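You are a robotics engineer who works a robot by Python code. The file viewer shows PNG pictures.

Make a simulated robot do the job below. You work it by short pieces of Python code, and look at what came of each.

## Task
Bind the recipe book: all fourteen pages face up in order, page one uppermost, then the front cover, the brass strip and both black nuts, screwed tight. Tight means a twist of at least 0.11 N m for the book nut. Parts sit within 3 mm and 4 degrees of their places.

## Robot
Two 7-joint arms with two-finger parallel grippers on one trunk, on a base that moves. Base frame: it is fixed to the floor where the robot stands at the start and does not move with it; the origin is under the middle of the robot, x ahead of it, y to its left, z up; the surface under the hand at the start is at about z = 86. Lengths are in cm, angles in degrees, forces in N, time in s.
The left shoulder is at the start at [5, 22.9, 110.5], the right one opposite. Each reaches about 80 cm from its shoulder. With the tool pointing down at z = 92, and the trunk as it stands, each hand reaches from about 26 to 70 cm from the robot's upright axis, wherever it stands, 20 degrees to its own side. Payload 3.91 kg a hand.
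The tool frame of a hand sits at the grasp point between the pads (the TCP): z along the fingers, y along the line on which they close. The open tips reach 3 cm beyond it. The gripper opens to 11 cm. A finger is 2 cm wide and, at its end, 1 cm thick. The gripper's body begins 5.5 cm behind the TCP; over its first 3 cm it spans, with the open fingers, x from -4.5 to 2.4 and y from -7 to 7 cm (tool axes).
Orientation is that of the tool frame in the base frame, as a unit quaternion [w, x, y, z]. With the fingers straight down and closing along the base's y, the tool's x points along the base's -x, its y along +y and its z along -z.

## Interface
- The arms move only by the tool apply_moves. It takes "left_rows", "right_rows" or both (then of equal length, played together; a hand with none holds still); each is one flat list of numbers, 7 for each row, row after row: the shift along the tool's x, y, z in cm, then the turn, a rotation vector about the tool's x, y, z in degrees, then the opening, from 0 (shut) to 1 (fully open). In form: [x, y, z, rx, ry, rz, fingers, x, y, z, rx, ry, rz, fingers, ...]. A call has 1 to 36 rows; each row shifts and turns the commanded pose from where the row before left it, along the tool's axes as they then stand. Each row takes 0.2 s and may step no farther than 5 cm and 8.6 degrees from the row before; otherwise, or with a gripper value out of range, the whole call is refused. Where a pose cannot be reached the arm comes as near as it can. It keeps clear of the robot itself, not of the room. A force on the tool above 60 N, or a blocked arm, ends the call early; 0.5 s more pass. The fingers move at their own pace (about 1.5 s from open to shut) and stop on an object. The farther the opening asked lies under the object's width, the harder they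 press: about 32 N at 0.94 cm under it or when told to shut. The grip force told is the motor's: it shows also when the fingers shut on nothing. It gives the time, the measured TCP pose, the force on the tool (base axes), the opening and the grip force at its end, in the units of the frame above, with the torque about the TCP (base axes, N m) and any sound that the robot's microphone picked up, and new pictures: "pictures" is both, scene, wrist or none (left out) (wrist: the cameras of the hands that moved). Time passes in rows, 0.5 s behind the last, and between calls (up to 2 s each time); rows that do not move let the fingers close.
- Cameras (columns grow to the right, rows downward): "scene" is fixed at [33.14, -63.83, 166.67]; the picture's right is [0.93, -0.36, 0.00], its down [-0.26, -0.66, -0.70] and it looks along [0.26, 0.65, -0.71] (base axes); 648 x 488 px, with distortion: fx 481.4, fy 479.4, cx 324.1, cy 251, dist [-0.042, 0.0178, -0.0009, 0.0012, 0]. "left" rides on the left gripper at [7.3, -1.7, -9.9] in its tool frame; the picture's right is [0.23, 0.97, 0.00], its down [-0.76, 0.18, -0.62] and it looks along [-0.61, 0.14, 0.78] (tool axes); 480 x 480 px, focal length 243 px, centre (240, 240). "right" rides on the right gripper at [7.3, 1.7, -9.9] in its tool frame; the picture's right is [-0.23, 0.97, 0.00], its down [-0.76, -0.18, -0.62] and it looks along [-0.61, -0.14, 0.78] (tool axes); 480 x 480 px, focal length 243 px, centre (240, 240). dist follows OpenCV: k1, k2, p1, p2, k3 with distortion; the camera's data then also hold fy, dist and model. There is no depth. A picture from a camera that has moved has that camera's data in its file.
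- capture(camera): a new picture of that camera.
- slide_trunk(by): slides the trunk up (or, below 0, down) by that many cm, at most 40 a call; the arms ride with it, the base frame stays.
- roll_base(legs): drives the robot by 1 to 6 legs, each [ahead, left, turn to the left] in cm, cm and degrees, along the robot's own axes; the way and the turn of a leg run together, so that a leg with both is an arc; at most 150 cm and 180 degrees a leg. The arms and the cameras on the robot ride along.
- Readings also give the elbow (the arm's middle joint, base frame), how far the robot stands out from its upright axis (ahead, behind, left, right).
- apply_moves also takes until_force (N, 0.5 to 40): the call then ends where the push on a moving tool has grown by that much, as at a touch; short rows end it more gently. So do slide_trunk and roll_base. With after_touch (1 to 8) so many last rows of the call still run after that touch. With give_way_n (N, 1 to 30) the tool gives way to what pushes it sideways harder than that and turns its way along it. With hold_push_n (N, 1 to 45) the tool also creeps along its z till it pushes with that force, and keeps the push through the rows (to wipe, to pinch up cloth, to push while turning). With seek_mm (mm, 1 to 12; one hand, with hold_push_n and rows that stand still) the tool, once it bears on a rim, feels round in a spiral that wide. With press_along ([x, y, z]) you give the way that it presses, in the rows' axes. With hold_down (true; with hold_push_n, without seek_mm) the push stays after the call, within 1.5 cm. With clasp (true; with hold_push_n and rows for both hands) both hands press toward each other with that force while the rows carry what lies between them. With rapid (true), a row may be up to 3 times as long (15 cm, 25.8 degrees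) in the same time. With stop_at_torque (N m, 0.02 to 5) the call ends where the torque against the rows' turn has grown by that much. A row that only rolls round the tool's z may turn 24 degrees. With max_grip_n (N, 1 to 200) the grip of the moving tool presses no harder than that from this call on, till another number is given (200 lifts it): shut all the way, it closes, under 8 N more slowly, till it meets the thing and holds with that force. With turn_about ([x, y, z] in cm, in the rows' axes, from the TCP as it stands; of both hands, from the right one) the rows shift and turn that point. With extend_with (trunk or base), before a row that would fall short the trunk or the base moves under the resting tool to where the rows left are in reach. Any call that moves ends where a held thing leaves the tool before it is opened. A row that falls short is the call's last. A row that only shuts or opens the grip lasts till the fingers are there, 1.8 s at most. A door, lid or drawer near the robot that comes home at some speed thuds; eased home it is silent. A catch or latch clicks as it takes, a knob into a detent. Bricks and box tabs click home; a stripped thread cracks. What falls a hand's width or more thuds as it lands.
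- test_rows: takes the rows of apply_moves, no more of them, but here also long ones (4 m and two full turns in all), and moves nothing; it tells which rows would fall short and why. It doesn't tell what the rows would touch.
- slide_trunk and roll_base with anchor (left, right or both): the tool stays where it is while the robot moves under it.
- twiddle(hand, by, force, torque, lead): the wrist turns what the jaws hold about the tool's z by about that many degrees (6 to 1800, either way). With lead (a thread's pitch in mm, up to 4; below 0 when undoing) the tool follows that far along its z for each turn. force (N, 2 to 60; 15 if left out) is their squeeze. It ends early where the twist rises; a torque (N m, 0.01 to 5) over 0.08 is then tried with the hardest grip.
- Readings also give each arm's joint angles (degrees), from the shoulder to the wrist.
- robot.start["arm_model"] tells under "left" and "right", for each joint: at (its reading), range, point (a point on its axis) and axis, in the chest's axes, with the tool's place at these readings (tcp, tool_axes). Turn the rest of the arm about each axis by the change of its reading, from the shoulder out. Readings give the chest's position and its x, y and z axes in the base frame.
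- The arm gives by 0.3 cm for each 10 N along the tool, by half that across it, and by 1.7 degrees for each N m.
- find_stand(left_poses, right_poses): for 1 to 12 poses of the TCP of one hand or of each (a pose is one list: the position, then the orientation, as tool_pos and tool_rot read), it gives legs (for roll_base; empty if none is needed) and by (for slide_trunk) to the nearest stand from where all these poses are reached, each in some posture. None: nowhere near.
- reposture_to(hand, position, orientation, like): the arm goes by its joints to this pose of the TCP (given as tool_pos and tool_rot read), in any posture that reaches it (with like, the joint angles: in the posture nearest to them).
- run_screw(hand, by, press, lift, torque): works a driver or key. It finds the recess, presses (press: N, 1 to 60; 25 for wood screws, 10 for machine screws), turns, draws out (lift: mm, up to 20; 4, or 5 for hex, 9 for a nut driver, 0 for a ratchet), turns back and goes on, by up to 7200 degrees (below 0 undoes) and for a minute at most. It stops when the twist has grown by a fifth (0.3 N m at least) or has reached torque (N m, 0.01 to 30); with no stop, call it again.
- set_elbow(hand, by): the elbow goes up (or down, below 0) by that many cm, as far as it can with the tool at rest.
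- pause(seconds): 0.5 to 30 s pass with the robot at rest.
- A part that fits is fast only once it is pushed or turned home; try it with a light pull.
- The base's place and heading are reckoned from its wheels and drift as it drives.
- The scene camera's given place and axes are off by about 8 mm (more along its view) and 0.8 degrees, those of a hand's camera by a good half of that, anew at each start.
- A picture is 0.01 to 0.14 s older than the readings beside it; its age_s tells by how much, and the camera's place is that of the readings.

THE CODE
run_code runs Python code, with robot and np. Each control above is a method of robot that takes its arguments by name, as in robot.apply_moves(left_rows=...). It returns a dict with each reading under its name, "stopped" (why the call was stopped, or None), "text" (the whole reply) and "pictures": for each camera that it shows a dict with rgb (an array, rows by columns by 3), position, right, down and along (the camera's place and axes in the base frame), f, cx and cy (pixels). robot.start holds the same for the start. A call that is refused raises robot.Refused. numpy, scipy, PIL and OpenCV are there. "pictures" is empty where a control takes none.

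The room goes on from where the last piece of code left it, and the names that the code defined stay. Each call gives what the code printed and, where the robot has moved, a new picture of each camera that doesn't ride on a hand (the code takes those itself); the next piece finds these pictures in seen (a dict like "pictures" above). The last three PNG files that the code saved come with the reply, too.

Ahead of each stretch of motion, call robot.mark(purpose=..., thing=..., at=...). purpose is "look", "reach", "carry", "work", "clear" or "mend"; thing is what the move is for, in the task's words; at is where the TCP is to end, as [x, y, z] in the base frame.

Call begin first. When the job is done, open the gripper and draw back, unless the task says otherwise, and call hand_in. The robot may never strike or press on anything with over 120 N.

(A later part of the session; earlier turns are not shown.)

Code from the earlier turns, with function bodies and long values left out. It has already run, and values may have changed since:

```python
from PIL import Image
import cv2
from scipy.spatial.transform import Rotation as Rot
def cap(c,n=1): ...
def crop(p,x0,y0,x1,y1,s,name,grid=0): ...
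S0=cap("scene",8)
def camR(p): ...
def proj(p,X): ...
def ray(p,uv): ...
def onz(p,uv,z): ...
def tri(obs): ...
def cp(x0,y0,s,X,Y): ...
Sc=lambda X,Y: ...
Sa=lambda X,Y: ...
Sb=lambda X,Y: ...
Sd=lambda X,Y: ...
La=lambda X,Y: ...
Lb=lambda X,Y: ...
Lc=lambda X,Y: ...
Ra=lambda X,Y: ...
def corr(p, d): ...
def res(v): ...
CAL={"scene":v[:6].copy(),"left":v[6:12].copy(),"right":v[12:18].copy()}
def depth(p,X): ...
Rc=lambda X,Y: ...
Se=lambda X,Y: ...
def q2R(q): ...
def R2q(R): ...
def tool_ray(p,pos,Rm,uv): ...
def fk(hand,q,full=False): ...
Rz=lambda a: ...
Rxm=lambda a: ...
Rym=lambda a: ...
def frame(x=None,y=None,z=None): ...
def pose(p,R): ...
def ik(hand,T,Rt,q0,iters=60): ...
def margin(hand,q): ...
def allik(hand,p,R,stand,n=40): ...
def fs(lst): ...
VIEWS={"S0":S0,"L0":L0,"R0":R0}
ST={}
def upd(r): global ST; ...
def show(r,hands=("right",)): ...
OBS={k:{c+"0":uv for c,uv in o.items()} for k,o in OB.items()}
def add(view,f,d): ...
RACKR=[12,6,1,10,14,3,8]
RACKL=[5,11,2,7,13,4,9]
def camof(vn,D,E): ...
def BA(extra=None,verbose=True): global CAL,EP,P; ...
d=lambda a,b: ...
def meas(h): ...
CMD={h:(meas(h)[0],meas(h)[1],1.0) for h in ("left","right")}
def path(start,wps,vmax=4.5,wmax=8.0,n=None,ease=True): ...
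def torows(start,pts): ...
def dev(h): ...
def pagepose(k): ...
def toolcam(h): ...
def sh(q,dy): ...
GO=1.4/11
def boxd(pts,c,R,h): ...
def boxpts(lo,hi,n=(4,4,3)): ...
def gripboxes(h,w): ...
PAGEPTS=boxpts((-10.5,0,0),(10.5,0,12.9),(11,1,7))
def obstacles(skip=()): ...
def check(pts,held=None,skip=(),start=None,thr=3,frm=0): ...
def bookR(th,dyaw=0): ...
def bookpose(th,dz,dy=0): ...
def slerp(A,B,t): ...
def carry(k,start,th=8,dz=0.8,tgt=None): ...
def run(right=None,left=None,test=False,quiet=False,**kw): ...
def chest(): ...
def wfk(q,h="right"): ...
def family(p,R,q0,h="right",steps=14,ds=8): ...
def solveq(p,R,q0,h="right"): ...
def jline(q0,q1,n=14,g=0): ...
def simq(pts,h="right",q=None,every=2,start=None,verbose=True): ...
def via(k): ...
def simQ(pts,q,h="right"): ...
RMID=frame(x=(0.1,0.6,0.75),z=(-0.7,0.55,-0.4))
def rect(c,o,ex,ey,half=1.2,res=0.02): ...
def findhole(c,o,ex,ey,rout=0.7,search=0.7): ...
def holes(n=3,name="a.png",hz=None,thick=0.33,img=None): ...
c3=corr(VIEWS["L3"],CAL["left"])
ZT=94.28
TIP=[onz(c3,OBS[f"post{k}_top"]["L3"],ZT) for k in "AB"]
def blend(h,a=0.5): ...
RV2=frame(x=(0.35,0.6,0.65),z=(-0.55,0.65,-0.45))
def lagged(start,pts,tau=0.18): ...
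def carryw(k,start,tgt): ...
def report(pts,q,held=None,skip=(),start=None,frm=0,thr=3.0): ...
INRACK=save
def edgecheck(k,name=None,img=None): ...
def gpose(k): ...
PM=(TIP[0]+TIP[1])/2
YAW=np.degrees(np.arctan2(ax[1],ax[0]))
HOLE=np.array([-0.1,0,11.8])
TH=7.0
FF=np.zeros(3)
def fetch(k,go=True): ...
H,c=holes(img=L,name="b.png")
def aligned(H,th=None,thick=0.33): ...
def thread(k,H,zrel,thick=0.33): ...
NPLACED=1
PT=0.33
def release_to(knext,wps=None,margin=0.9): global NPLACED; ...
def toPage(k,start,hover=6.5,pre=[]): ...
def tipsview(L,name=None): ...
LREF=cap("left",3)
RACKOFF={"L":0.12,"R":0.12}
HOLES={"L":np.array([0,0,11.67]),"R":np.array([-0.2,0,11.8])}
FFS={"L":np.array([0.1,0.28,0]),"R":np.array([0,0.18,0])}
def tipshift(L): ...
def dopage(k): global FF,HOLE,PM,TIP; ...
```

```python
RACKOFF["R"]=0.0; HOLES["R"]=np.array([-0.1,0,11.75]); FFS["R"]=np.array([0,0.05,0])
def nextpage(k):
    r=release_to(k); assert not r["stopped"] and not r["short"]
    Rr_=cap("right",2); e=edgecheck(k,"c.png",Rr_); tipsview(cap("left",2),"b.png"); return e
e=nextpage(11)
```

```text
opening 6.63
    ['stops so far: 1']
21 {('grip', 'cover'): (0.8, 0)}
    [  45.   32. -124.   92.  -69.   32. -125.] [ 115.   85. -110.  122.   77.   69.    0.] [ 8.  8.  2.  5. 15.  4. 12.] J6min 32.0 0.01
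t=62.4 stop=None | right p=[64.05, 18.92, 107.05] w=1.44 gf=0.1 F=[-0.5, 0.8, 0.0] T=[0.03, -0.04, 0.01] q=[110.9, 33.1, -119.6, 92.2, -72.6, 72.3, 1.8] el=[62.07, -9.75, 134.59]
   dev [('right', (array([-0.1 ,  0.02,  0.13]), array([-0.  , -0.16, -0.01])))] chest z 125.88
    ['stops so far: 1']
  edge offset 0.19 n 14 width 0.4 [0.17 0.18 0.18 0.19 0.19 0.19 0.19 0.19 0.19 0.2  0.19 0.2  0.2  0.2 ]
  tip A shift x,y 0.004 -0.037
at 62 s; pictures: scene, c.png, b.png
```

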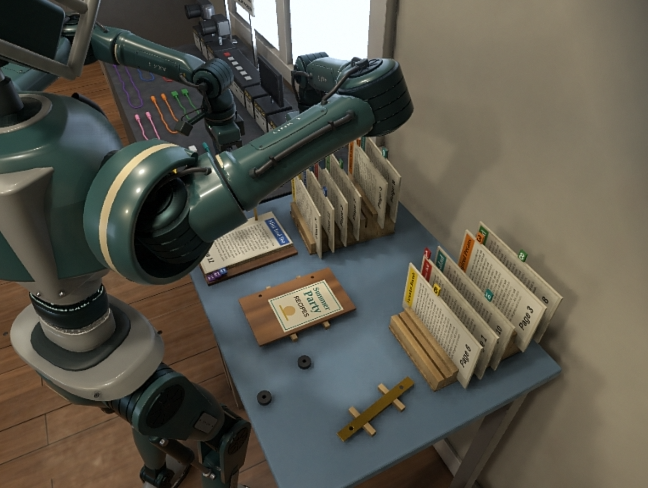

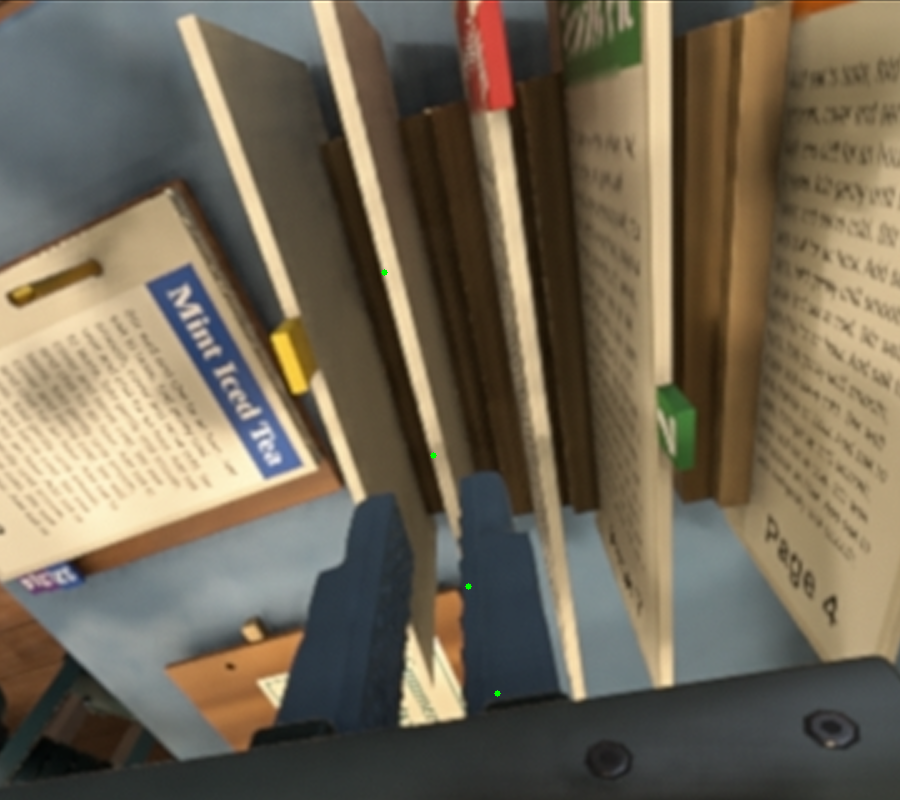

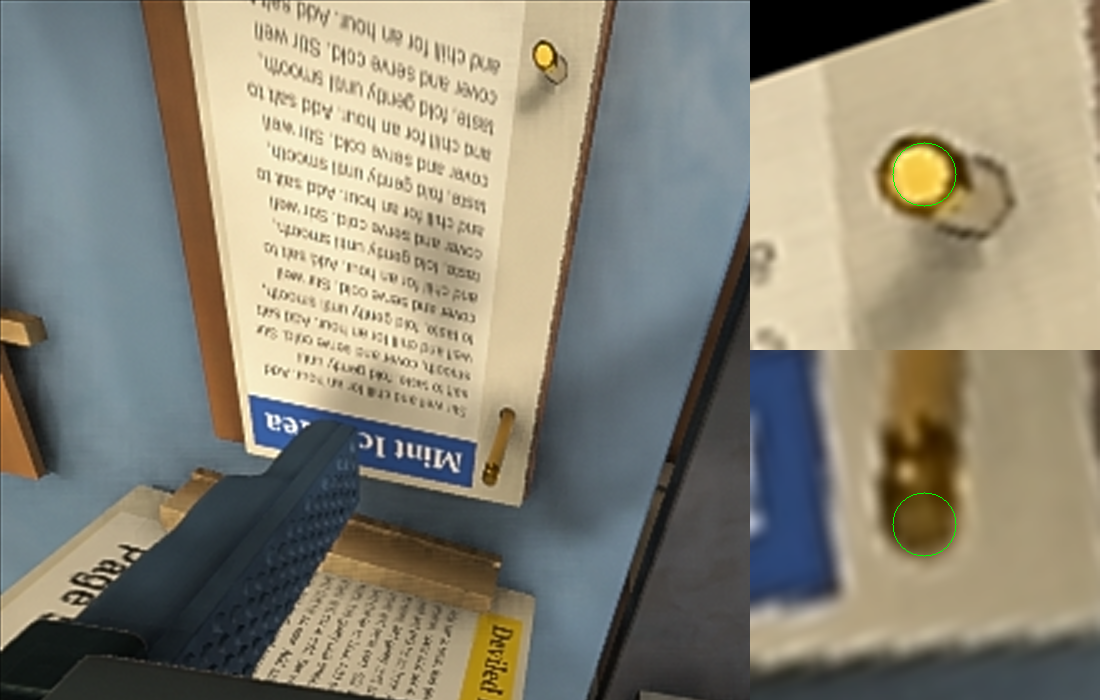

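```python
def tipB_y(L,T):
    c=corr(L,CAL["left"]); im=rect(c,T,np.array([0,1.,0]),np.array([1.,0,0]),half=0.5).astype(float)[:,:,2]
    v=im[15:30].mean(0); hi=(v[:3].mean()+v[-3:].mean())/2; w=np.clip(hi-v-0.3*(hi-v.min()),0,0.4*(hi-v.min())); 
    return ((w*np.arange(len(v))).sum()/w.sum()-25)*0.02
T0=[onz(c3,OBS[f"post{k}_top"]["L3"],ZT) for k in "AB"]
BIASB=tipB_y(LREF,T0[1])+0.01; print("B bias",BIASB)
def updtips():
    global TIP,PM,YAW
    L=cap("left",3); sft=tipshift(L); yb=tipB_y(L,TIP[1]+[sft[0],0,0])-BIASB; print("tip shift",sft[:2].round(3),round(yb,3)); assert np.linalg.norm(sft)<0.15 and abs(yb)<0.15
    TIP=[TIP[0]+sft,TIP[1]+[sft[0],yb,0]]; PM=(TIP[0]+TIP[1])/2
def dopage(k):
    global HOLE,FF
    side="L" if k in RACKL else "R"
    updtips()
    HOLE=HOLES[side]; FF=FFS[side]
    r=fetch(k); assert not r["stopped"] and not r["short"]
    L=cap("left",3); H,c=holes(img=L,name=None)
    assert abs(np.linalg.norm(H[1]-H[0])-12.03)<0.15
    d=PM-(H[0]+H[1])/2; d[2]=0; FFS[side]=FF+0.4*d
    r=thread(k,H,max(91.7,86.7+PT*NPLACED+1.5))
    crop(cap("left",2),0,0,300,280,2,"a.png")
    assert r is not None and not r["stopped"] and not r["short"] and r["right_gripper_width"]<0.42 and np.abs(r["right_ft_torque"]).max()<0.25 and np.abs(r["right_wrist_force"]).max()<5
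    return r
r=dopage(11)
e=nextpage(10)
```

```text
B bias -0.005067395084413348
tip shift [ 0.   -0.04] -0.032
rows 6 28
28 {}
    [  67.   32. -143.   90.  -77.   33. -130.] [ 126.   93. -115.  130.   89.   83.    3.] [ 8.  9.  4.  6. 20.  7. 16.] J6min 33.0 0.01
t=64.1 stop=None | right p=[64.11, 18.72, 100.44] w=0.34 gf=31.3 F=[0.2, -0.3, 0.8] T=[0.01, 0.0, -0.02] q=[104.4, 31.5, -123.2, 90.9, -77.0, 64.9, 2.8] el=[62.93, -8.43, 131.81]
   dev [('right', (array([-0.04, -0.18,  0.02]), array([-0.  , -0.16, -0.01])))] chest z 125.84
    ['stops so far: 1']
t=70.1 stop=None | right p=[45.81, 13.62, 96.56] w=0.34 gf=32.3 F=[-1.0, -0.3, -0.5] T=[0.01, 0.03, -0.03] q=[55.5, 63.1, -116.8, 124.5, 85.0, 34.1, -129.4] el=[58.64, -27.24, 116.32]
   dev [('right', (array([ 0.13, -0.05, -0.04]), array([ 0.02, -0.06, -0.12])))] chest z 125.6
    ['stops so far: 1']
  hole -1 tool [-6.21 -0.16 11.52] world [38.51 24.42 95.32] dia 0.702 err 0.005 36
  hole 1 tool [ 5.81 -0.17 11.53] world [50.47 25.6  95.33] dia 0.726 err 0.008 36
  spacing 12.017
  correction [-0.07 -0.07] yaw 0.1 roll 0.06 tilt 6.98 hole mid z 95.16
t=72.1 stop=None | right p=[45.65, 13.44, 93.08] w=0.34 gf=32.3 F=[-0.4, -0.2, -0.1] T=[-0.04, -0.01, 0.04] q=[52.0, 59.2, -117.4, 117.9, 80.4, 37.7, -125.8] el=[59.08, -25.43, 114.27]
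   dev [('right', (array([ 0.02, -0.15, -0.06]), array([ 0.02,  0.02, -0.14])))] chest z 125.6
    ['stops so far: 1']
  hole mid now [44.5  24.97 91.66]
  opening 5.65
    ['stops so far: 1']
21 {('grip', 'cover'): (0.9, 2)}
    [  52.   59. -132.   89.  -91.   35. -126.] [ 108.   97. -101.  122.   80.   99.  -45.] [ 9.  5.  4.  4. 17.  7. 13.] J6min 35.0 0.01
t=78.0 stop=None | right p=[77.99, -21.56, 108.78] w=1.39 gf=0.1 F=[-0.2, -0.3, 0.5] T=[0.03, 0.0, 0.01] q=[87.2, 92.4, -84.2, 89.7, -89.7, 93.1, -58.4] el=[52.67, -37.45, 125.97]
   dev [('right', (array([-0.04, -0.25,  0.05]), array([0.08, 0.08, 0.01])))] chest z 125.98
    ['stops so far: 1']
  edge offset 0.23 n 14 width 0.4 [0.23 0.23 0.23 0.23 0.23 0.24 0.23 0.23 0.24 0.23 0.25 0.23 0.24 0.24]
  tip A shift x,y 0.012 0.02
at 78 s; pictures: scene, a.png, c.png, b.png
```

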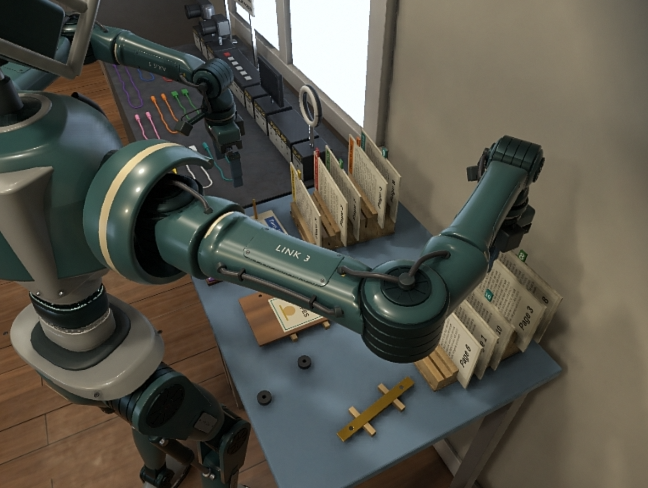

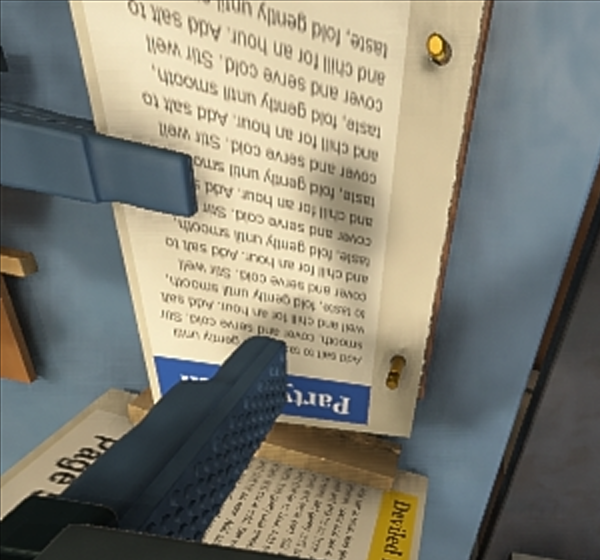

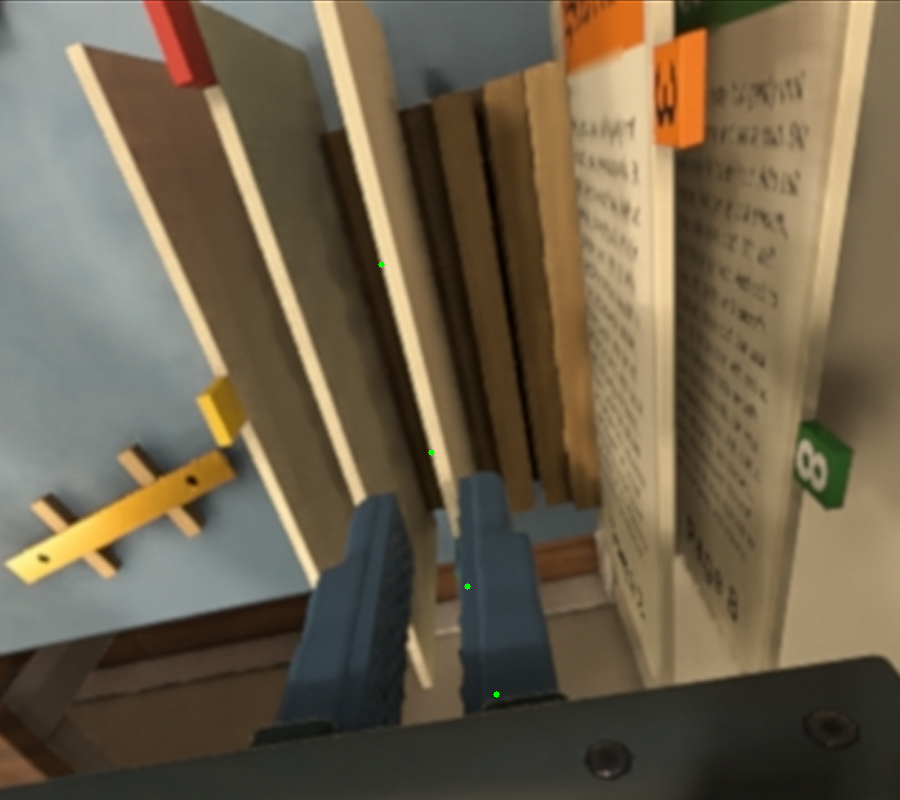

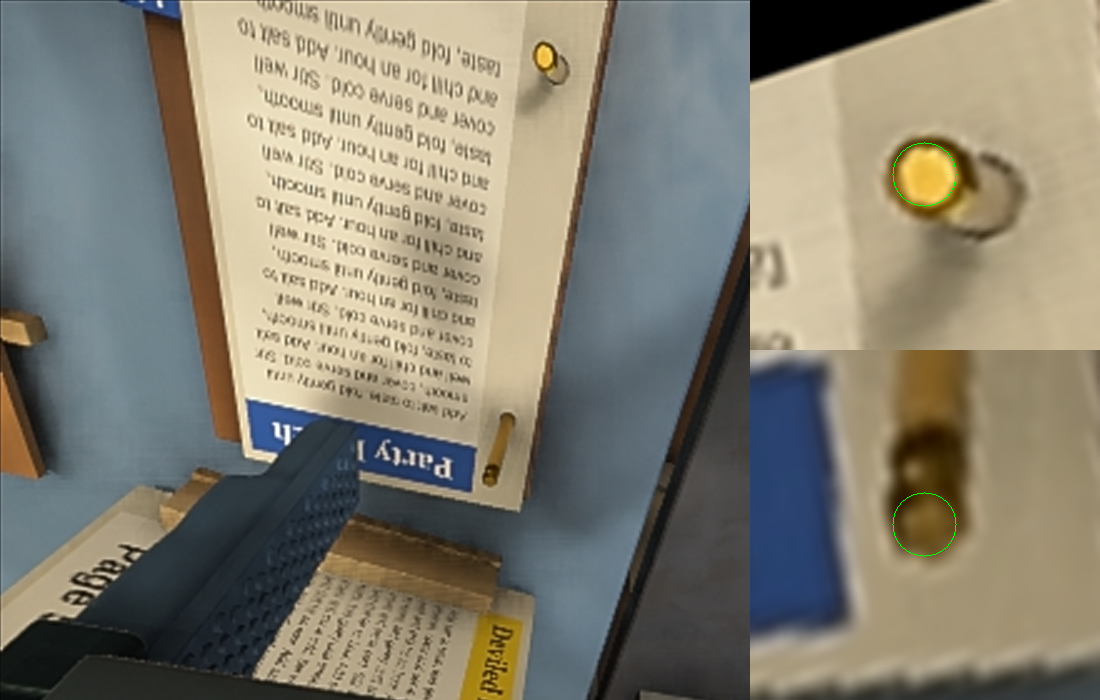

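```python
def carryw(k,start,tgt):
    p0,R0_,_=start; pb,Rb=tgt; u=R0_[:,0]; s=1 if k in RACKR else -1
    pa=pb+Rz(YAW)@np.array([0,-7,2.8])
    rack=RACKR if k in RACKR else RACKL
    front=[j for j in rack[:rack.index(k)] if j in INRACK]
    top=max([pagepose(j)[0][2] for j in front],default=None)
    if k in RACKL:
        v=(np.array([59.5,-1.5,114.5]),RMID); lift=max(10,top+17.2-p0[2]) if top is not None else 11
        w=[(p0+[0,0,3.5],R0_,0,0.3,0.7),(p0+[0,0,lift-2]-u*2.5,R0_,0,1.0),(p0+[-1.0,0,lift+0.5]-u*14,slerp(R0_,RMID,0.15),0,1.5)]
    elif top is None:
        v=(np.array([61.,-2.5,114.0]),RMID); lift=11
        w=[(p0+[0,0,3.5],R0_,0,0.3,0.7),(p0+[0,0,lift-2]+u*2.5,R0_,0,1.0),(p0+[-1.0,0,lift+0.5]+u*11,slerp(R0_,RMID,0.15),0,1.5)]
    else:
        v=(np.array([61.,-2.0,116.0]),RMID); lift=max(top+17.5,120.0)-p0[2]
        Rin=Rot.from_rotvec(np.radians(7)*R0_[:,1]).as_matrix()@R0_
        w=[(p0+[0,0,3.5],R0_,0,0.3,0.7),(p0+[0,0,lift-2.5]+u*2.5,R0_,0,1.0),(p0+[0,0,lift+0.7]+u*13,Rin,0,1.2)]
    return w+[(*v,0,4),(pa,Rb,0,1.5),(pb+[0,0,0.7],Rb,0,0.5,0.8),(pb,Rb,0,0,0.4)]
save=set(INRACK)
for k in range(10,0,-1):
    if k in (10,8,3):
        s=(*gpose(k),0); q=solveq(s[0],s[1],ST["right_joint angles"]); pts=path(s,carryw(k,s,bookpose(7,0.9))); print("page",k,end=" "); report(pts,q,PAGEPTS,(k,),s,frm=4,thr=3)
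    INRACK.discard(k)
INRACK=save
```

```text
page 10 29 {('held', 'p1'): (2.3, 8), ('held', 'p6'): (2.3, 9), ('held', 'p5'): (2.9, 25)}
    [  44.   65. -109.   89.  -90.   29. -128.] [ 97.  93. -73. 130.  81. 109. -41.] [ 4.  7.  4.  3. 17.  8. 15.] J6min 29.0 0.01
page 8 28 {('grip', 'wall'): (1.5, 4), ('held', 'p3'): (1.3, 7), ('held', 'p1'): (1.9, 9), ('held', 'p6'): (2.7, 9), ('held', 'p5'): (3.0, 24)}
    [  40.   63. -106.   57.  -96.   27. -128.] [102.  93. -72. 131.  80. 110. -48.] [ 5.  7.  4.  6. 17.  7. 15.] J6min 27.0 0.01
page 3 28 {('held', 'p1'): (1.2, 8)}
    [  42.   65. -108.   70.  -94.   28. -128.] [ 99.  93. -74. 131.  80. 108. -47.] [ 5.  7.  4.  4. 18.  7. 15.] J6min 28.0 0.01
at 78 s; pictures: none, as the robot has not moved
```

```python
RACKOFF["R"]=0.05
r=dopage(10)
e=nextpage(9)
```

```text
tip shift [0.01 0.02] 0.024
rows 6 29
29 {}
    [  44.   65. -109.   89.  -90.   29. -128.] [ 97.  93. -73. 130.  81. 109. -41.] [ 4.  7.  4.  3. 17.  8. 15.] J6min 29.0 0.01
t=79.6 stop=None | right p=[78.07, -21.05, 102.07] w=0.32 gf=32.0 F=[-1.3, -1.1, 0.3] T=[0.02, 0.1, -0.03] q=[80.2, 91.3, -89.2, 89.4, -89.8, 80.9, -57.6] el=[53.16, -37.23, 125.99]
   dev [('right', (array([-0.01,  0.25, -0.16]), array([-0.16, -0.17,  0.01])))] chest z 125.98
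    ['stops so far: 1']
t=86.1 stop=None | right p=[45.74, 13.54, 96.52] w=0.3 gf=31.9 F=[0.0, 0.4, -0.1] T=[-0.05, 0.04, -0.01] q=[41.3, 64.9, -100.6, 123.9, 79.5, 27.6, -127.3] el=[56.9, -28.98, 114.61]
   dev [('right', (array([ 0.04,  0.15, -0.09]), array([-0.13, -0.22,  0.05])))] chest z 125.99
    ['stops so far: 1']
  hole -1 tool [-6.2  -0.16 11.57] world [38.42 24.36 95.22] dia 0.7 err 0.004 36
  hole 1 tool [ 5.76 -0.17 11.58] world [50.31 25.57 95.26] dia 0.721 err 0.012 36
  spacing 11.957
  correction [ 0.07 -0.01] yaw -0.06 roll 0.21 tilt 7.15 hole mid z 95.08
t=88.1 stop=None | right p=[45.88, 13.63, 93.13] w=0.3 gf=32.1 F=[1.2, 0.6, -0.1] T=[-0.05, -0.02, -0.01] q=[39.4, 61.2, -102.0, 117.3, 73.9, 30.8, -122.8] el=[57.25, -27.84, 113.27]
   dev [('right', (array([ 0.13,  0.25, -0.1 ]), array([-0.13, -0.21,  0.27])))] chest z 125.99
    ['stops so far: 1']
  hole mid now [44.58 25.22 91.67]
  opening 5.07
    ['stops so far: 1']
21 {('grip', 'cover'): (0.9, 0)}
    [  39.   28. -115.   52.  -71.   31. -123.] [ 106.   86. -102.  122.   74.   86.  -23.] [ 8.  8.  2. 11. 15.  5. 12.] J6min 31.0 0.01
t=93.8 stop=None | right p=[79.18, 18.86, 111.21] w=1.45 gf=0.0 F=[-0.3, 0.8, 0.3] T=[-0.01, -0.01, 0.02] q=[105.2, 26.1, -116.4, 50.3, -67.2, 84.4, -30.1] el=[62.11, -5.76, 132.69]
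   dev [('right', (array([ 0.03,  0.4 , -0.21]), array([-0.33, -0.16, -0.01])))] chest z 125.85
    ['stops so far: 1']
  edge offset 0.25 n 14 width 0.4 [0.23 0.23 0.23 0.23 0.24 0.24 0.24 0.25 0.25 0.25 0.25 0.25 0.26 0.26]
  tip A shift x,y 0.006 0.022
at 94 s; pictures: scene, a.png, c.png, b.png
```

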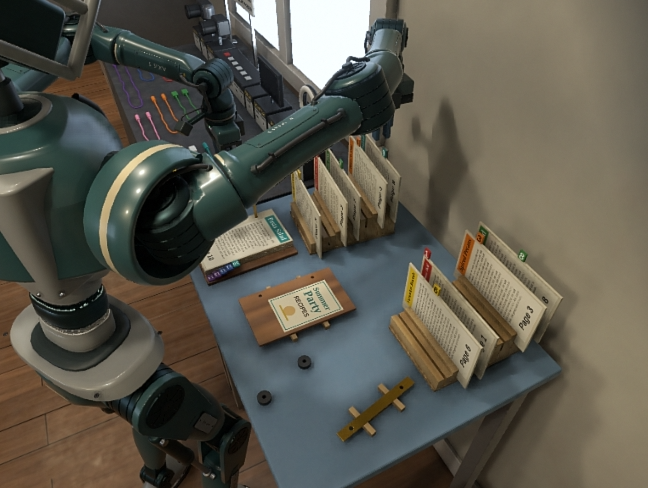

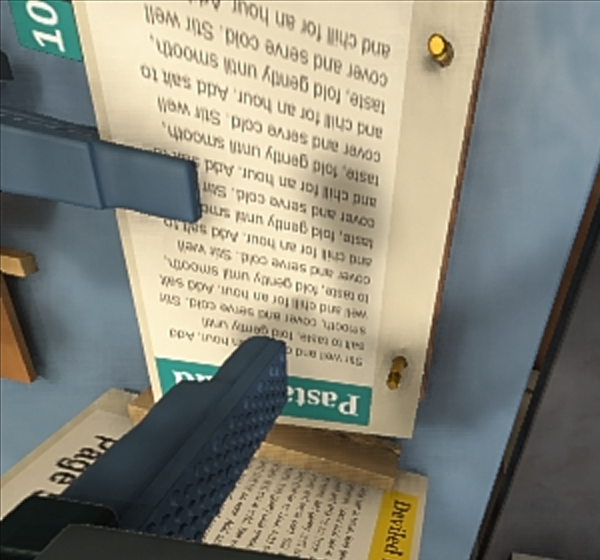

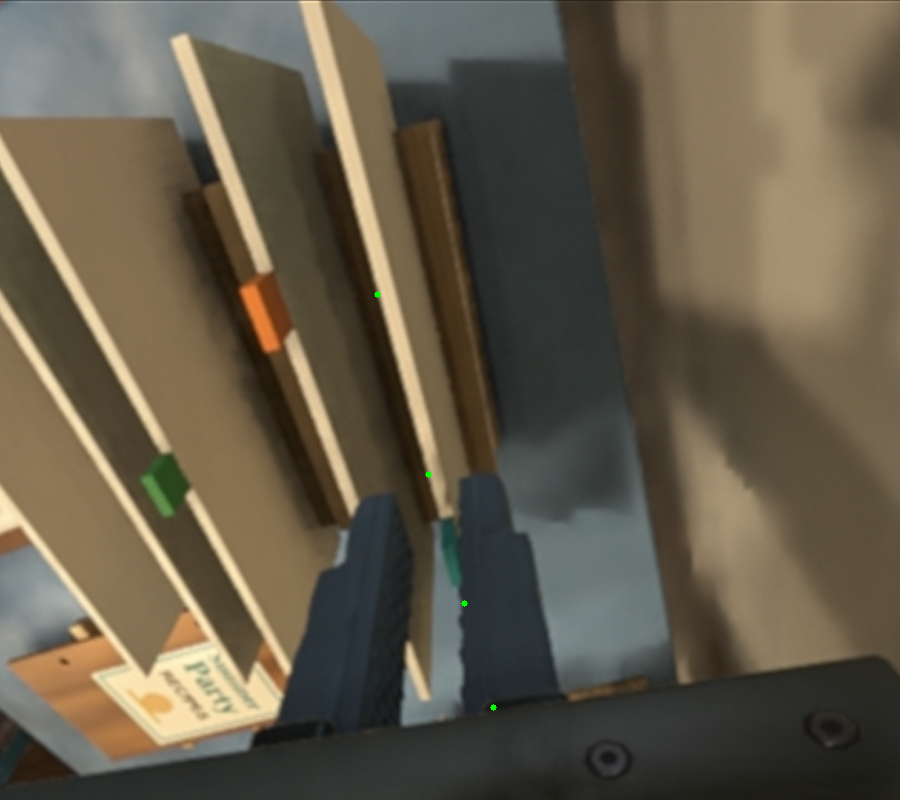

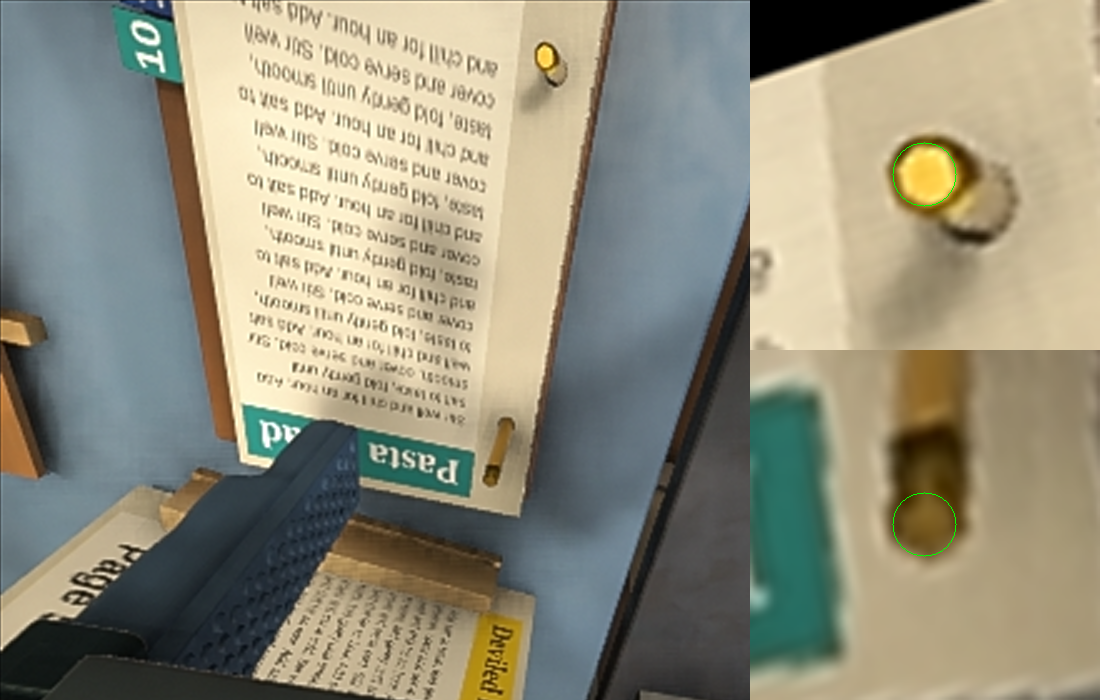

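```python
Sx=corr(S0,CAL["scene"])
print("floor-wall",[onz(Sx,Se(*a),0) for a in [(311,1042),(369,1138)]],[onz(Sx,Se(*a),z) for a in [(345,1018),(388,1083)] for z in (8,10)],"table",[onz(Sx,Se(*a),86.1) for a in [(694,809),(210,308)]])
cL=corr(cap("left",2),CAL["left"])
X1=onz(c3,(525/2.5,499/2.5),87.03)
for z in np.arange(88,89.01,0.2): print(round(z,1),(proj(cL,[X1[0],X1[1],z])[0]+.5)*2.5,end="; ")
print()
def carryw(k,start,tgt):
    p0,R0_,_=start; pb,Rb=tgt; u=R0_[:,0]; s=1 if k in RACKR else -1
    pa=pb+Rz(YAW)@np.array([0,-7,2.8])
    rack=RACKR if k in RACKR else RACKL
    front=[j for j in rack[:rack.index(k)] if j in INRACK]
    top=max([pagepose(j)[0][2] for j in front],default=None)
    if k in RACKL:
        v=(np.array([59.5,-1.5,114.5]),RMID); lift=max(10,top+17.2-p0[2]) if top is not None else 11
        w=[(p0+[0,0,3.5],R0_,0,0.3,0.7),(p0+[0,0,lift-2]-u*2.5,R0_,0,1.0),(p0+[-1.0,0,lift+0.5]-u*14,slerp(R0_,RMID,0.15),0,1.5)]
    elif top is None:
        v=(np.array([61.,-2.5,114.0]),RMID); lift=11
        w=[(p0+[0,0,3.5],R0_,0,0.3,0.7),(p0+[0,0,lift-2]+u*2.5,R0_,0,1.0),(p0+[-1.0,0,lift+0.5]+u*11,slerp(R0_,RMID,0.15),0,1.5)]
    else:
        v=(np.array([61.,-1.5,117.0]),RMID); lift=max(top+17.3,120.3)-p0[2]
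        Rin=Rot.from_rotvec(np.radians(7)*R0_[:,1]).as_matrix()@R0_
        w=[(p0+[0,0,3.5],R0_,0,0.3,0.7),(p0+[0,0,lift-2.5]+u*2.5,R0_,0,1.0),(p0+[-0.3,0,lift+1.0]+u*17,Rin,0,1.2)]
    return w+[(*v,0,4),(pa,Rb,0,1.5),(pb+[0,0,0.7],Rb,0,0.5,0.8),(pb,Rb,0,0,0.4)]
save=set(INRACK)
for k in range(9,0,-1):
    if k in (8,3):
        s=(*gpose(k),0); q=solveq(s[0],s[1],[87,92,-84,89,-89,93,-58]); pts=path(s,carryw(k,s,bookpose(7,0.9))); print("page",k,end=" "); report(pts,q,PAGEPTS,(k,),s,frm=4,thr=3)
    INRACK.discard(k)
INRACK=save
```

```text
floor-wall [array([ 93.42, -12.63,   0.  ]), array([ 93.87, -24.47,   0.  ])] [array([ 95.44, -14.12,   8.  ]), array([ 94.67, -14.74,  10.  ]), array([ 95.97, -22.12,   8.  ]), array([ 95.18, -22.65,  10.  ])] table [array([ 92.38, -35.11,  86.1 ]), array([87.28, 20.27, 86.1 ])]
88.0 [524.34 509.72]; 88.2 [523.95 511.75]; 88.4 [523.56 513.81]; 88.6 [523.16 515.88]; 88.8 [522.76 517.98]; 89.0 [522.35 520.1 ]; 
page 8 29 {('grip', 'wall'): (1.5, 4), ('held', 'p3'): (1.6, 8), ('held', 'p5'): (2.9, 25)}
    [  38.   59. -103.   57.  -96.   26. -127.] [102.  93. -70. 131.  79. 109. -45.] [ 5.  7.  4.  6. 17.  7. 15.] J6min 26.0 0.01
page 3 29 {('held', 'p1'): (2.6, 10)}
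    [  40.   65. -105.   70.  -94.   27. -127.] [ 99.  93. -72. 131.  79. 108. -44.] [ 5.  7.  4.  4. 17.  7. 15.] J6min 27.0 0.01
at 94 s; pictures: none, as the robot has not moved
```

```python
PT=0.36
def fetch(k,go=True):
    blend("right",0.5)
    pp,Rp=gpose(k)
    pts=path(CMD["right"],[(pp,Rp,GO,0,0.6)]); pts+=[pts[-1],(pp,Rp,0.0)]
    pb,Rb=bookpose(TH,0.9); s=pts[-1]
    c=path(s,carryw(k,s,(pb+FF,Rb)))
    report(c,solveq(pp,Rp,ST["right_joint angles"]),PAGEPTS,(k,),s,frm=4,thr=2.2)
    if not go: return
    r=run(pts)
    assert not r["stopped"] and not r["short"] and 0.2<r["right_gripper_width"]<0.5
    robot.mark(purpose="carry",thing=f"page {k}",at=[float(a) for a in pb])
    r=run(c); INRACK.discard(k)
    return r
def nextpage(k):
    r=release_to(k); assert not r["stopped"] and not r["short"]
    Rr_=cap("right",2); e=edgecheck(k,None,Rr_); a=tipsview(cap("left",2)); b=crop(Rr_,100,20,380,300,2.5,None)
    Image.fromarray(np.hstack([a,b])).save("b.png"); return e
r=dopage(9)
e=nextpage(8)
```

```text
tip shift [0.   0.02] 0.026
28 {('held', 'p4'): (2.1, 6)}
    [  64.   27. -137.   52.  -69.   33. -130.] [ 121.   93. -110.  130.   88.   94.  -29.] [ 7.  8.  4.  7. 19.  7. 16.] J6min 33.0 0.01
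t=95.6 stop=None | right p=[79.14, 18.38, 104.86] w=0.33 gf=32.2 F=[-1.1, 0.4, 0.1] T=[0.02, 0.03, -0.02] q=[99.4, 27.1, -117.0, 52.2, -69.3, 77.8, -29.1] el=[62.44, -5.9, 129.41]
   dev [('right', (array([-0.01, -0.08, -0.06]), array([-0.16,  0.  , -0.01])))] chest z 125.85
    ['stops so far: 1']
t=101.7 stop=None | right p=[45.83, 13.76, 96.44] w=0.33 gf=32.1 F=[0.6, 0.2, -0.9] T=[-0.03, 0.02, 0.01] q=[52.5, 63.3, -113.2, 124.0, 84.1, 32.6, -129.4] el=[58.85, -27.44, 115.89]
   dev [('right', (array([ 0.16,  0.08, -0.16]), array([-0.04, -0.47, -0.01])))] chest z 125.99
    ['stops so far: 1']
  hole -1 tool [-6.15 -0.16 11.58] world [38.58 24.61 95.13] dia 0.718 err 0.008 36
  hole 1 tool [ 5.92 -0.17 11.56] world [50.59 25.79 95.22] dia 0.734 err 0.007 36
  spacing 12.071
  correction [-0.15 -0.22] yaw 0.17 roll 0.46 tilt 7.09 hole mid z 95.01
    ['stops so far: 1']
  hole -1 tool [-6.1  -0.16 11.73] world [38.4  24.36 94.94] dia 0.705 err 0.006 36
  hole 1 tool [ 5.93 -0.16 11.71] world [50.37 25.54 94.92] dia 0.715 err 0.009 33
  spacing 12.037
  correction [0.05 0.03] yaw 0.13 roll -0.11 tilt 6.98 hole mid z 94.77
t=104.5 stop=None | right p=[45.68, 13.48, 93.05] w=0.33 gf=32.1 F=[0.0, 0.8, -1.5] T=[0.02, 0.06, -0.06] q=[49.6, 59.8, -114.3, 117.7, 78.6, 35.9, -124.5] el=[58.74, -26.28, 114.28]
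   dev [('right', (array([ 0.04, -0.01, -0.2 ]), array([-0.19, -0.26, -0.03])))] chest z 125.98
    ['stops so far: 1']
  hole mid now [44.46 24.99 91.58]
  opening 3.95
    ['stops so far: 1']
22 {('grip', 'cover'): (1.0, 2)}
    [  51.   60. -130.   59.  -86.   35. -125.] [ 109.   95. -103.  121.   79.  100.  -47.] [ 8.  5.  4.  8. 16.  7. 12.] J6min 35.0 0.01
t=110.3 stop=None | right p=[87.1, -20.66, 111.36] w=1.43 gf=0.0 F=[1.1, -0.6, -0.6] T=[0.03, -0.01, -0.01] q=[100.6, 74.8, -95.7, 59.4, -90.0, 95.2, -71.2] el=[58.73, -30.39, 127.96]
   dev [('right', (array([ 0.04, -0.01, -0.08]), array([ 0.01, -0.16, -0.08])))] chest z 125.99
    ['stops so far: 1']
  edge offset 0.19 n 14 width 0.4 [0.18 0.17 0.17 0.17 0.18 0.18 0.19 0.19 0.19 0.19 0.19 0.19 0.19 0.19]
  tip A shift x,y -0.01 -0.012
at 110 s; pictures: scene, a.png, b.png
```

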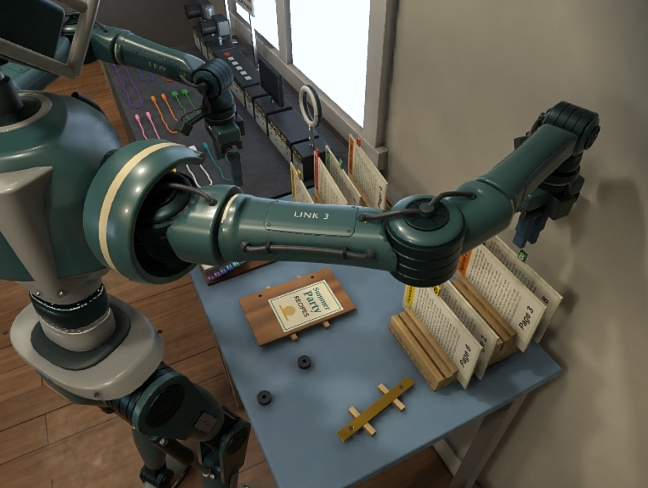

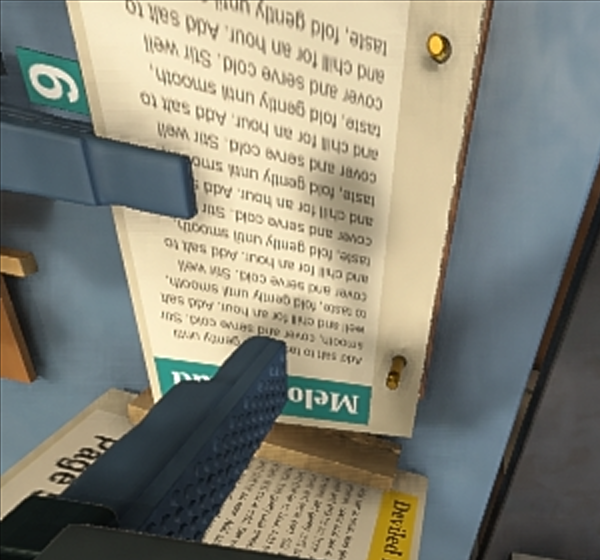

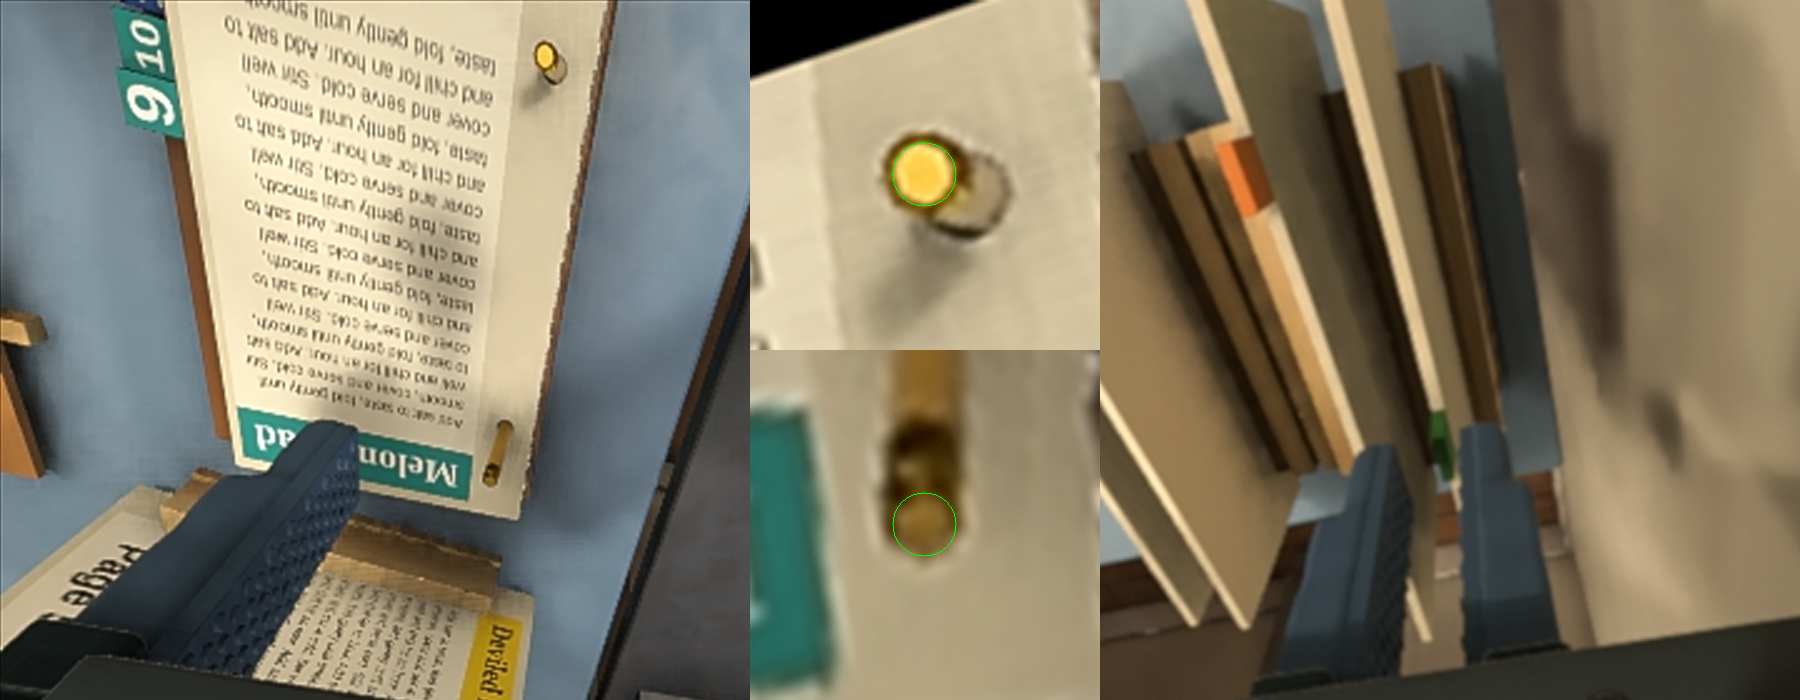

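```python
FFS["L"]=np.array([0.0,0.12,0]); RACKOFF["L"]=0.08; RACKOFF["R"]=0.0
r=dopage(8)
e=nextpage(7)
```

```text
tip shift [-0.01 -0.01] -0.016
29 {('grip', 'wall'): (1.6, 5), ('held', 'p3'): (1.6, 8)}
    [  49.   60. -116.   57.  -92.   31. -128.] [108.  93. -83. 130.  82. 105. -47.] [ 5.  7.  4.  6. 18.  7. 16.] J6min 31.0 0.01
t=111.9 stop=None | right p=[86.99, -20.58, 104.93] w=0.37 gf=31.9 F=[0.2, 0.5, -0.3] T=[-0.02, -0.06, -0.02] q=[92.0, 75.5, -97.2, 60.6, -87.0, 85.5, -70.7] el=[58.57, -30.78, 126.08]
   dev [('right', (array([-0.02,  0.07, -0.01]), array([ 0.09, -0.24,  0.01])))] chest z 125.99
    ['stops so far: 1']
t=118.0 stop=None | right p=[45.71, 13.42, 96.63] w=0.35 gf=31.8 F=[0.1, 0.6, -0.7] T=[-0.05, -0.02, 0.0] q=[49.4, 64.1, -110.1, 124.2, 82.2, 31.5, -128.6] el=[58.12, -28.1, 115.24]
   dev [('right', (array([-0.01,  0.03,  0.02]), array([ 0.03, -0.21,  0.05])))] chest z 125.95
    ['stops so far: 1']
  hole -1 tool [-6.17 -0.17 11.65] world [38.41 24.32 95.35] dia 0.709 err 0.004 36
  hole 1 tool [ 5.83 -0.16 11.66] world [50.35 25.54 95.4 ] dia 0.717 err 0.019 36
  spacing 12.004
  correction [0.05 0.03] yaw -0.07 roll 0.22 tilt 6.99 hole mid z 95.21
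t=120.2 stop=None | right p=[45.87, 13.39, 92.99] w=0.35 gf=32.0 F=[-1.4, 1.6, 0.5] T=[0.08, 0.08, 0.0] q=[48.0, 59.8, -113.0, 116.9, 77.2, 36.1, -124.1] el=[58.51, -26.1, 114.09]
   dev [('right', (array([ 0.12, -0.03, -0.11]), array([ 0.18, -0.04,  0.11])))] chest z 126.0
    ['stops so far: 1']
  hole mid now [44.6  24.99 91.59]
  opening 3.15
    ['stops so far: 1']
21 {('grip', 'cover'): (0.8, 0)}
    [  48.   29. -129.   79.  -62.   32. -124.] [ 119.   85. -113.  122.   78.   71.  -13.] [ 9.  8.  3.  6. 15.  4. 12.] J6min 32.0 0.01
t=125.7 stop=None | right p=[70.01, 18.85, 108.51] w=1.4 gf=0.0 F=[0.4, -0.1, -0.1] T=[0.01, -0.01, 0.01] q=[112.2, 31.3, -123.3, 79.2, -66.7, 73.8, -11.0] el=[61.9, -9.01, 135.27]
   dev [('right', (array([-0.1 ,  0.12, -0.21]), array([-0.08, -0.08,  0.07])))] chest z 125.97
    ['stops so far: 1']
  edge offset 0.13 n 14 width 0.41 [0.12 0.12 0.12 0.12 0.13 0.13 0.13 0.14 0.13 0.14 0.15 0.14 0.15 0.13]
  tip A shift x,y 0.005 -0.029
at 126 s; pictures: scene, a.png, b.png
```

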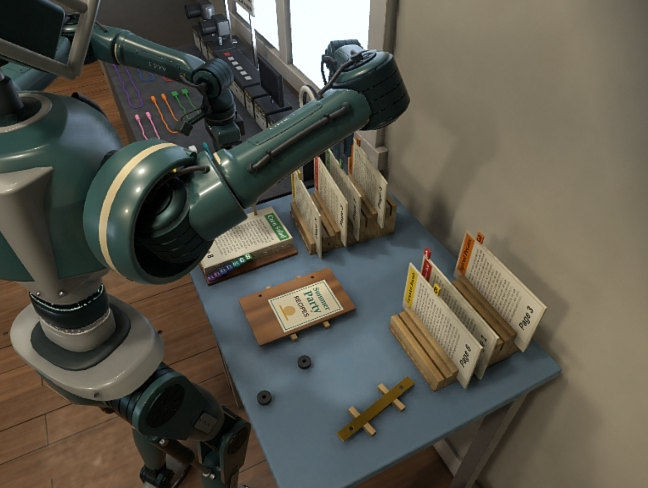

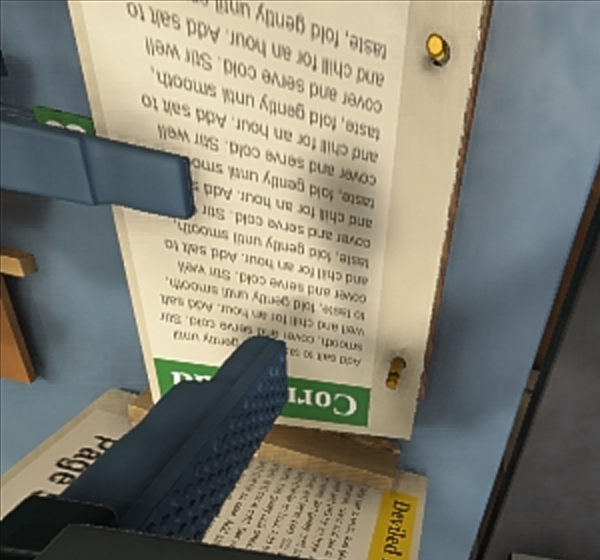

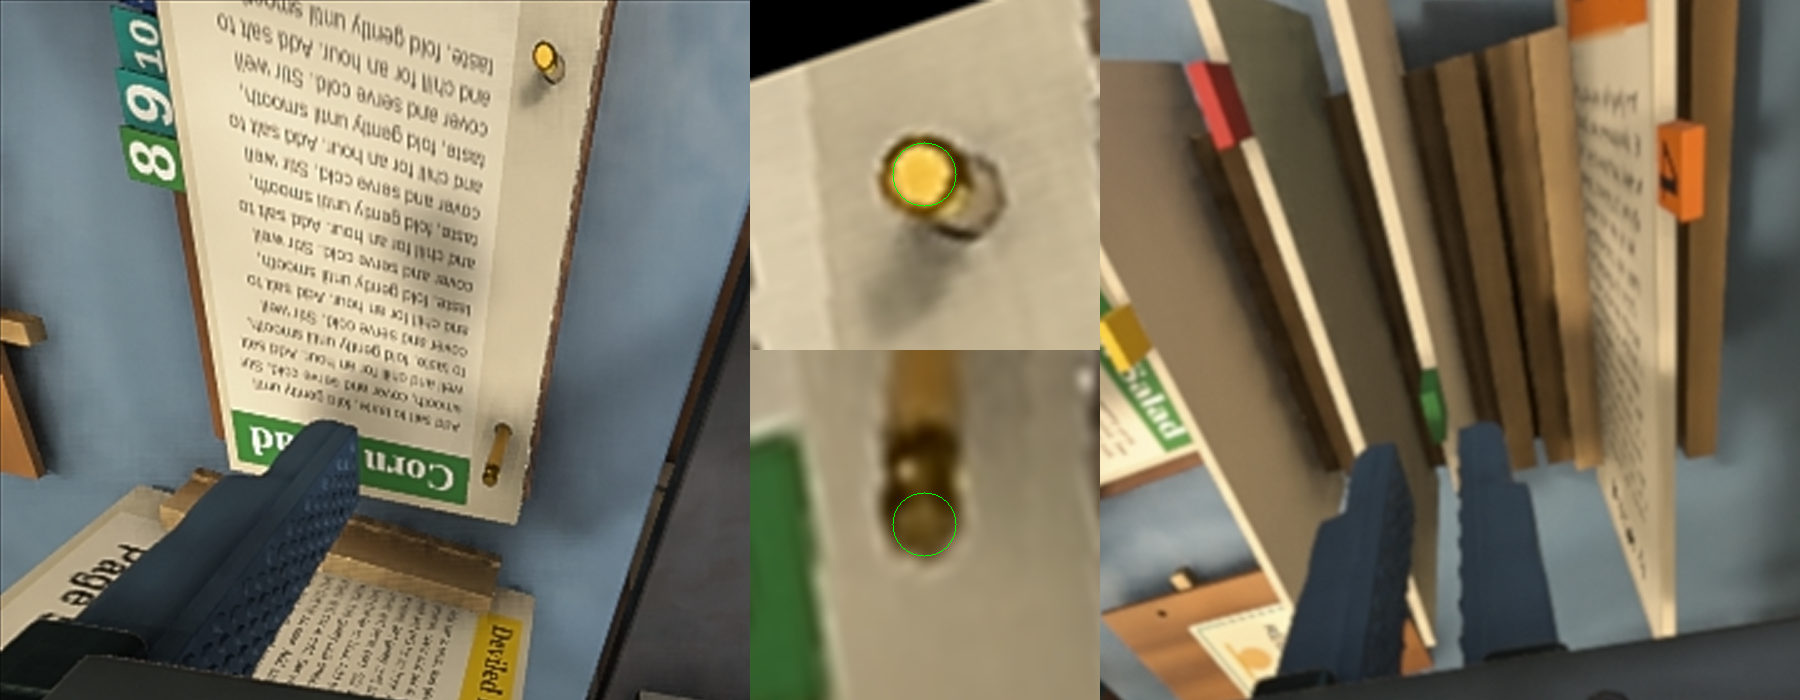

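```python
r=dopage(7)
e=nextpage(6)
```

```text
tip shift [ 0.01 -0.03] -0.02
28 {('held', 'p2'): (2.2, 6)}
    [  68.   30. -146.   78.  -70.   34. -131.] [ 129.   93. -119.  130.   90.   85.  -10.] [ 9.  9.  4.  6. 19.  7. 16.] J6min 34.0 0.01
t=127.4 stop=None | right p=[70.03, 18.64, 102.37] w=0.35 gf=31.6 F=[-0.2, -0.8, -0.8] T=[0.02, 0.0, 0.02] q=[105.5, 30.9, -124.7, 78.8, -70.4, 67.4, -10.2] el=[62.37, -8.41, 132.05]
   dev [('right', (array([-0.08, -0.09,  0.15]), array([ 0.08, -0.08,  0.07])))] chest z 125.97
    ['stops so far: 1']
t=133.5 stop=None | right p=[45.69, 13.49, 96.95] w=0.34 gf=31.7 F=[0.3, 0.4, -1.1] T=[-0.04, 0.01, 0.02] q=[55.2, 63.3, -116.5, 124.9, 85.0, 34.0, -130.0] el=[58.89, -27.08, 116.32]
   dev [('right', (array([ 0.1 , -0.02,  0.35]), array([-0.13, -0.31, -0.03])))] chest z 125.96
    ['stops so far: 1']
  hole -1 tool [-6.21 -0.17 11.69] world [38.36 24.43 95.63] dia 0.713 err 0.005 36
  hole 1 tool [ 5.76 -0.16 11.73] world [50.27 25.66 95.68] dia 0.717 err 0.009 36
  spacing 11.966
  correction [ 0.12 -0.11] yaw -0.06 roll 0.29 tilt 7.16 hole mid z 95.49
    ['stops so far: 1']
  hole -1 tool [-6.11 -0.17 11.78] world [38.46 24.33 94.58] dia 0.703 err 0.005 36
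  hole 1 tool [ 6.   -0.16 11.78] world [50.5  25.57 94.64] dia 0.698 err 0.012 36
  spacing 12.105
  correction [-0.05 -0.01] yaw -0.05 roll 0.29 tilt 7.0 hole mid z 94.44
t=136.1 stop=None | right p=[45.6, 13.32, 93.07] w=0.34 gf=32.1 F=[0.5, 2.2, 0.1] T=[0.13, -0.08, -0.01] q=[51.3, 59.3, -117.2, 117.7, 79.7, 38.2, -125.9] el=[58.92, -25.74, 114.6]
   dev [('right', (array([-0.03, -0.08, -0.02]), array([ 0.35, -0.13, -0.09])))] chest z 125.97
    ['stops so far: 1']
  hole mid now [44.49 24.86 91.72]
  opening 2.6
    ['stops so far: 1']
21 {('grip', 'cover'): (0.8, 0)}
    [  51.   59. -132.  105.  -92.   35. -126.] [105. 102. -99. 121.  80.  96. -44.] [ 8.  5.  4.  2. 17.  7. 13.] J6min 35.0 0.01
t=141.5 stop=None | right p=[72.26, -21.81, 107.15] w=1.43 gf=0.1 F=[-0.6, 1.1, -0.3] T=[0.02, 0.01, -0.03] q=[87.2, 101.7, -87.7, 104.7, -89.4, 89.4, -52.7] el=[48.61, -40.17, 125.91]
   dev [('right', (array([ 0.22, -0.07,  0.23]), array([0.24, 0.09, 0.01])))] chest z 125.97
    ['stops so far: 1']
  edge offset 0.32 n 1 width 0.34 [0.32]
  tip A shift x,y -0.021 0.017
at 141 s; pictures: scene, a.png, b.png
```

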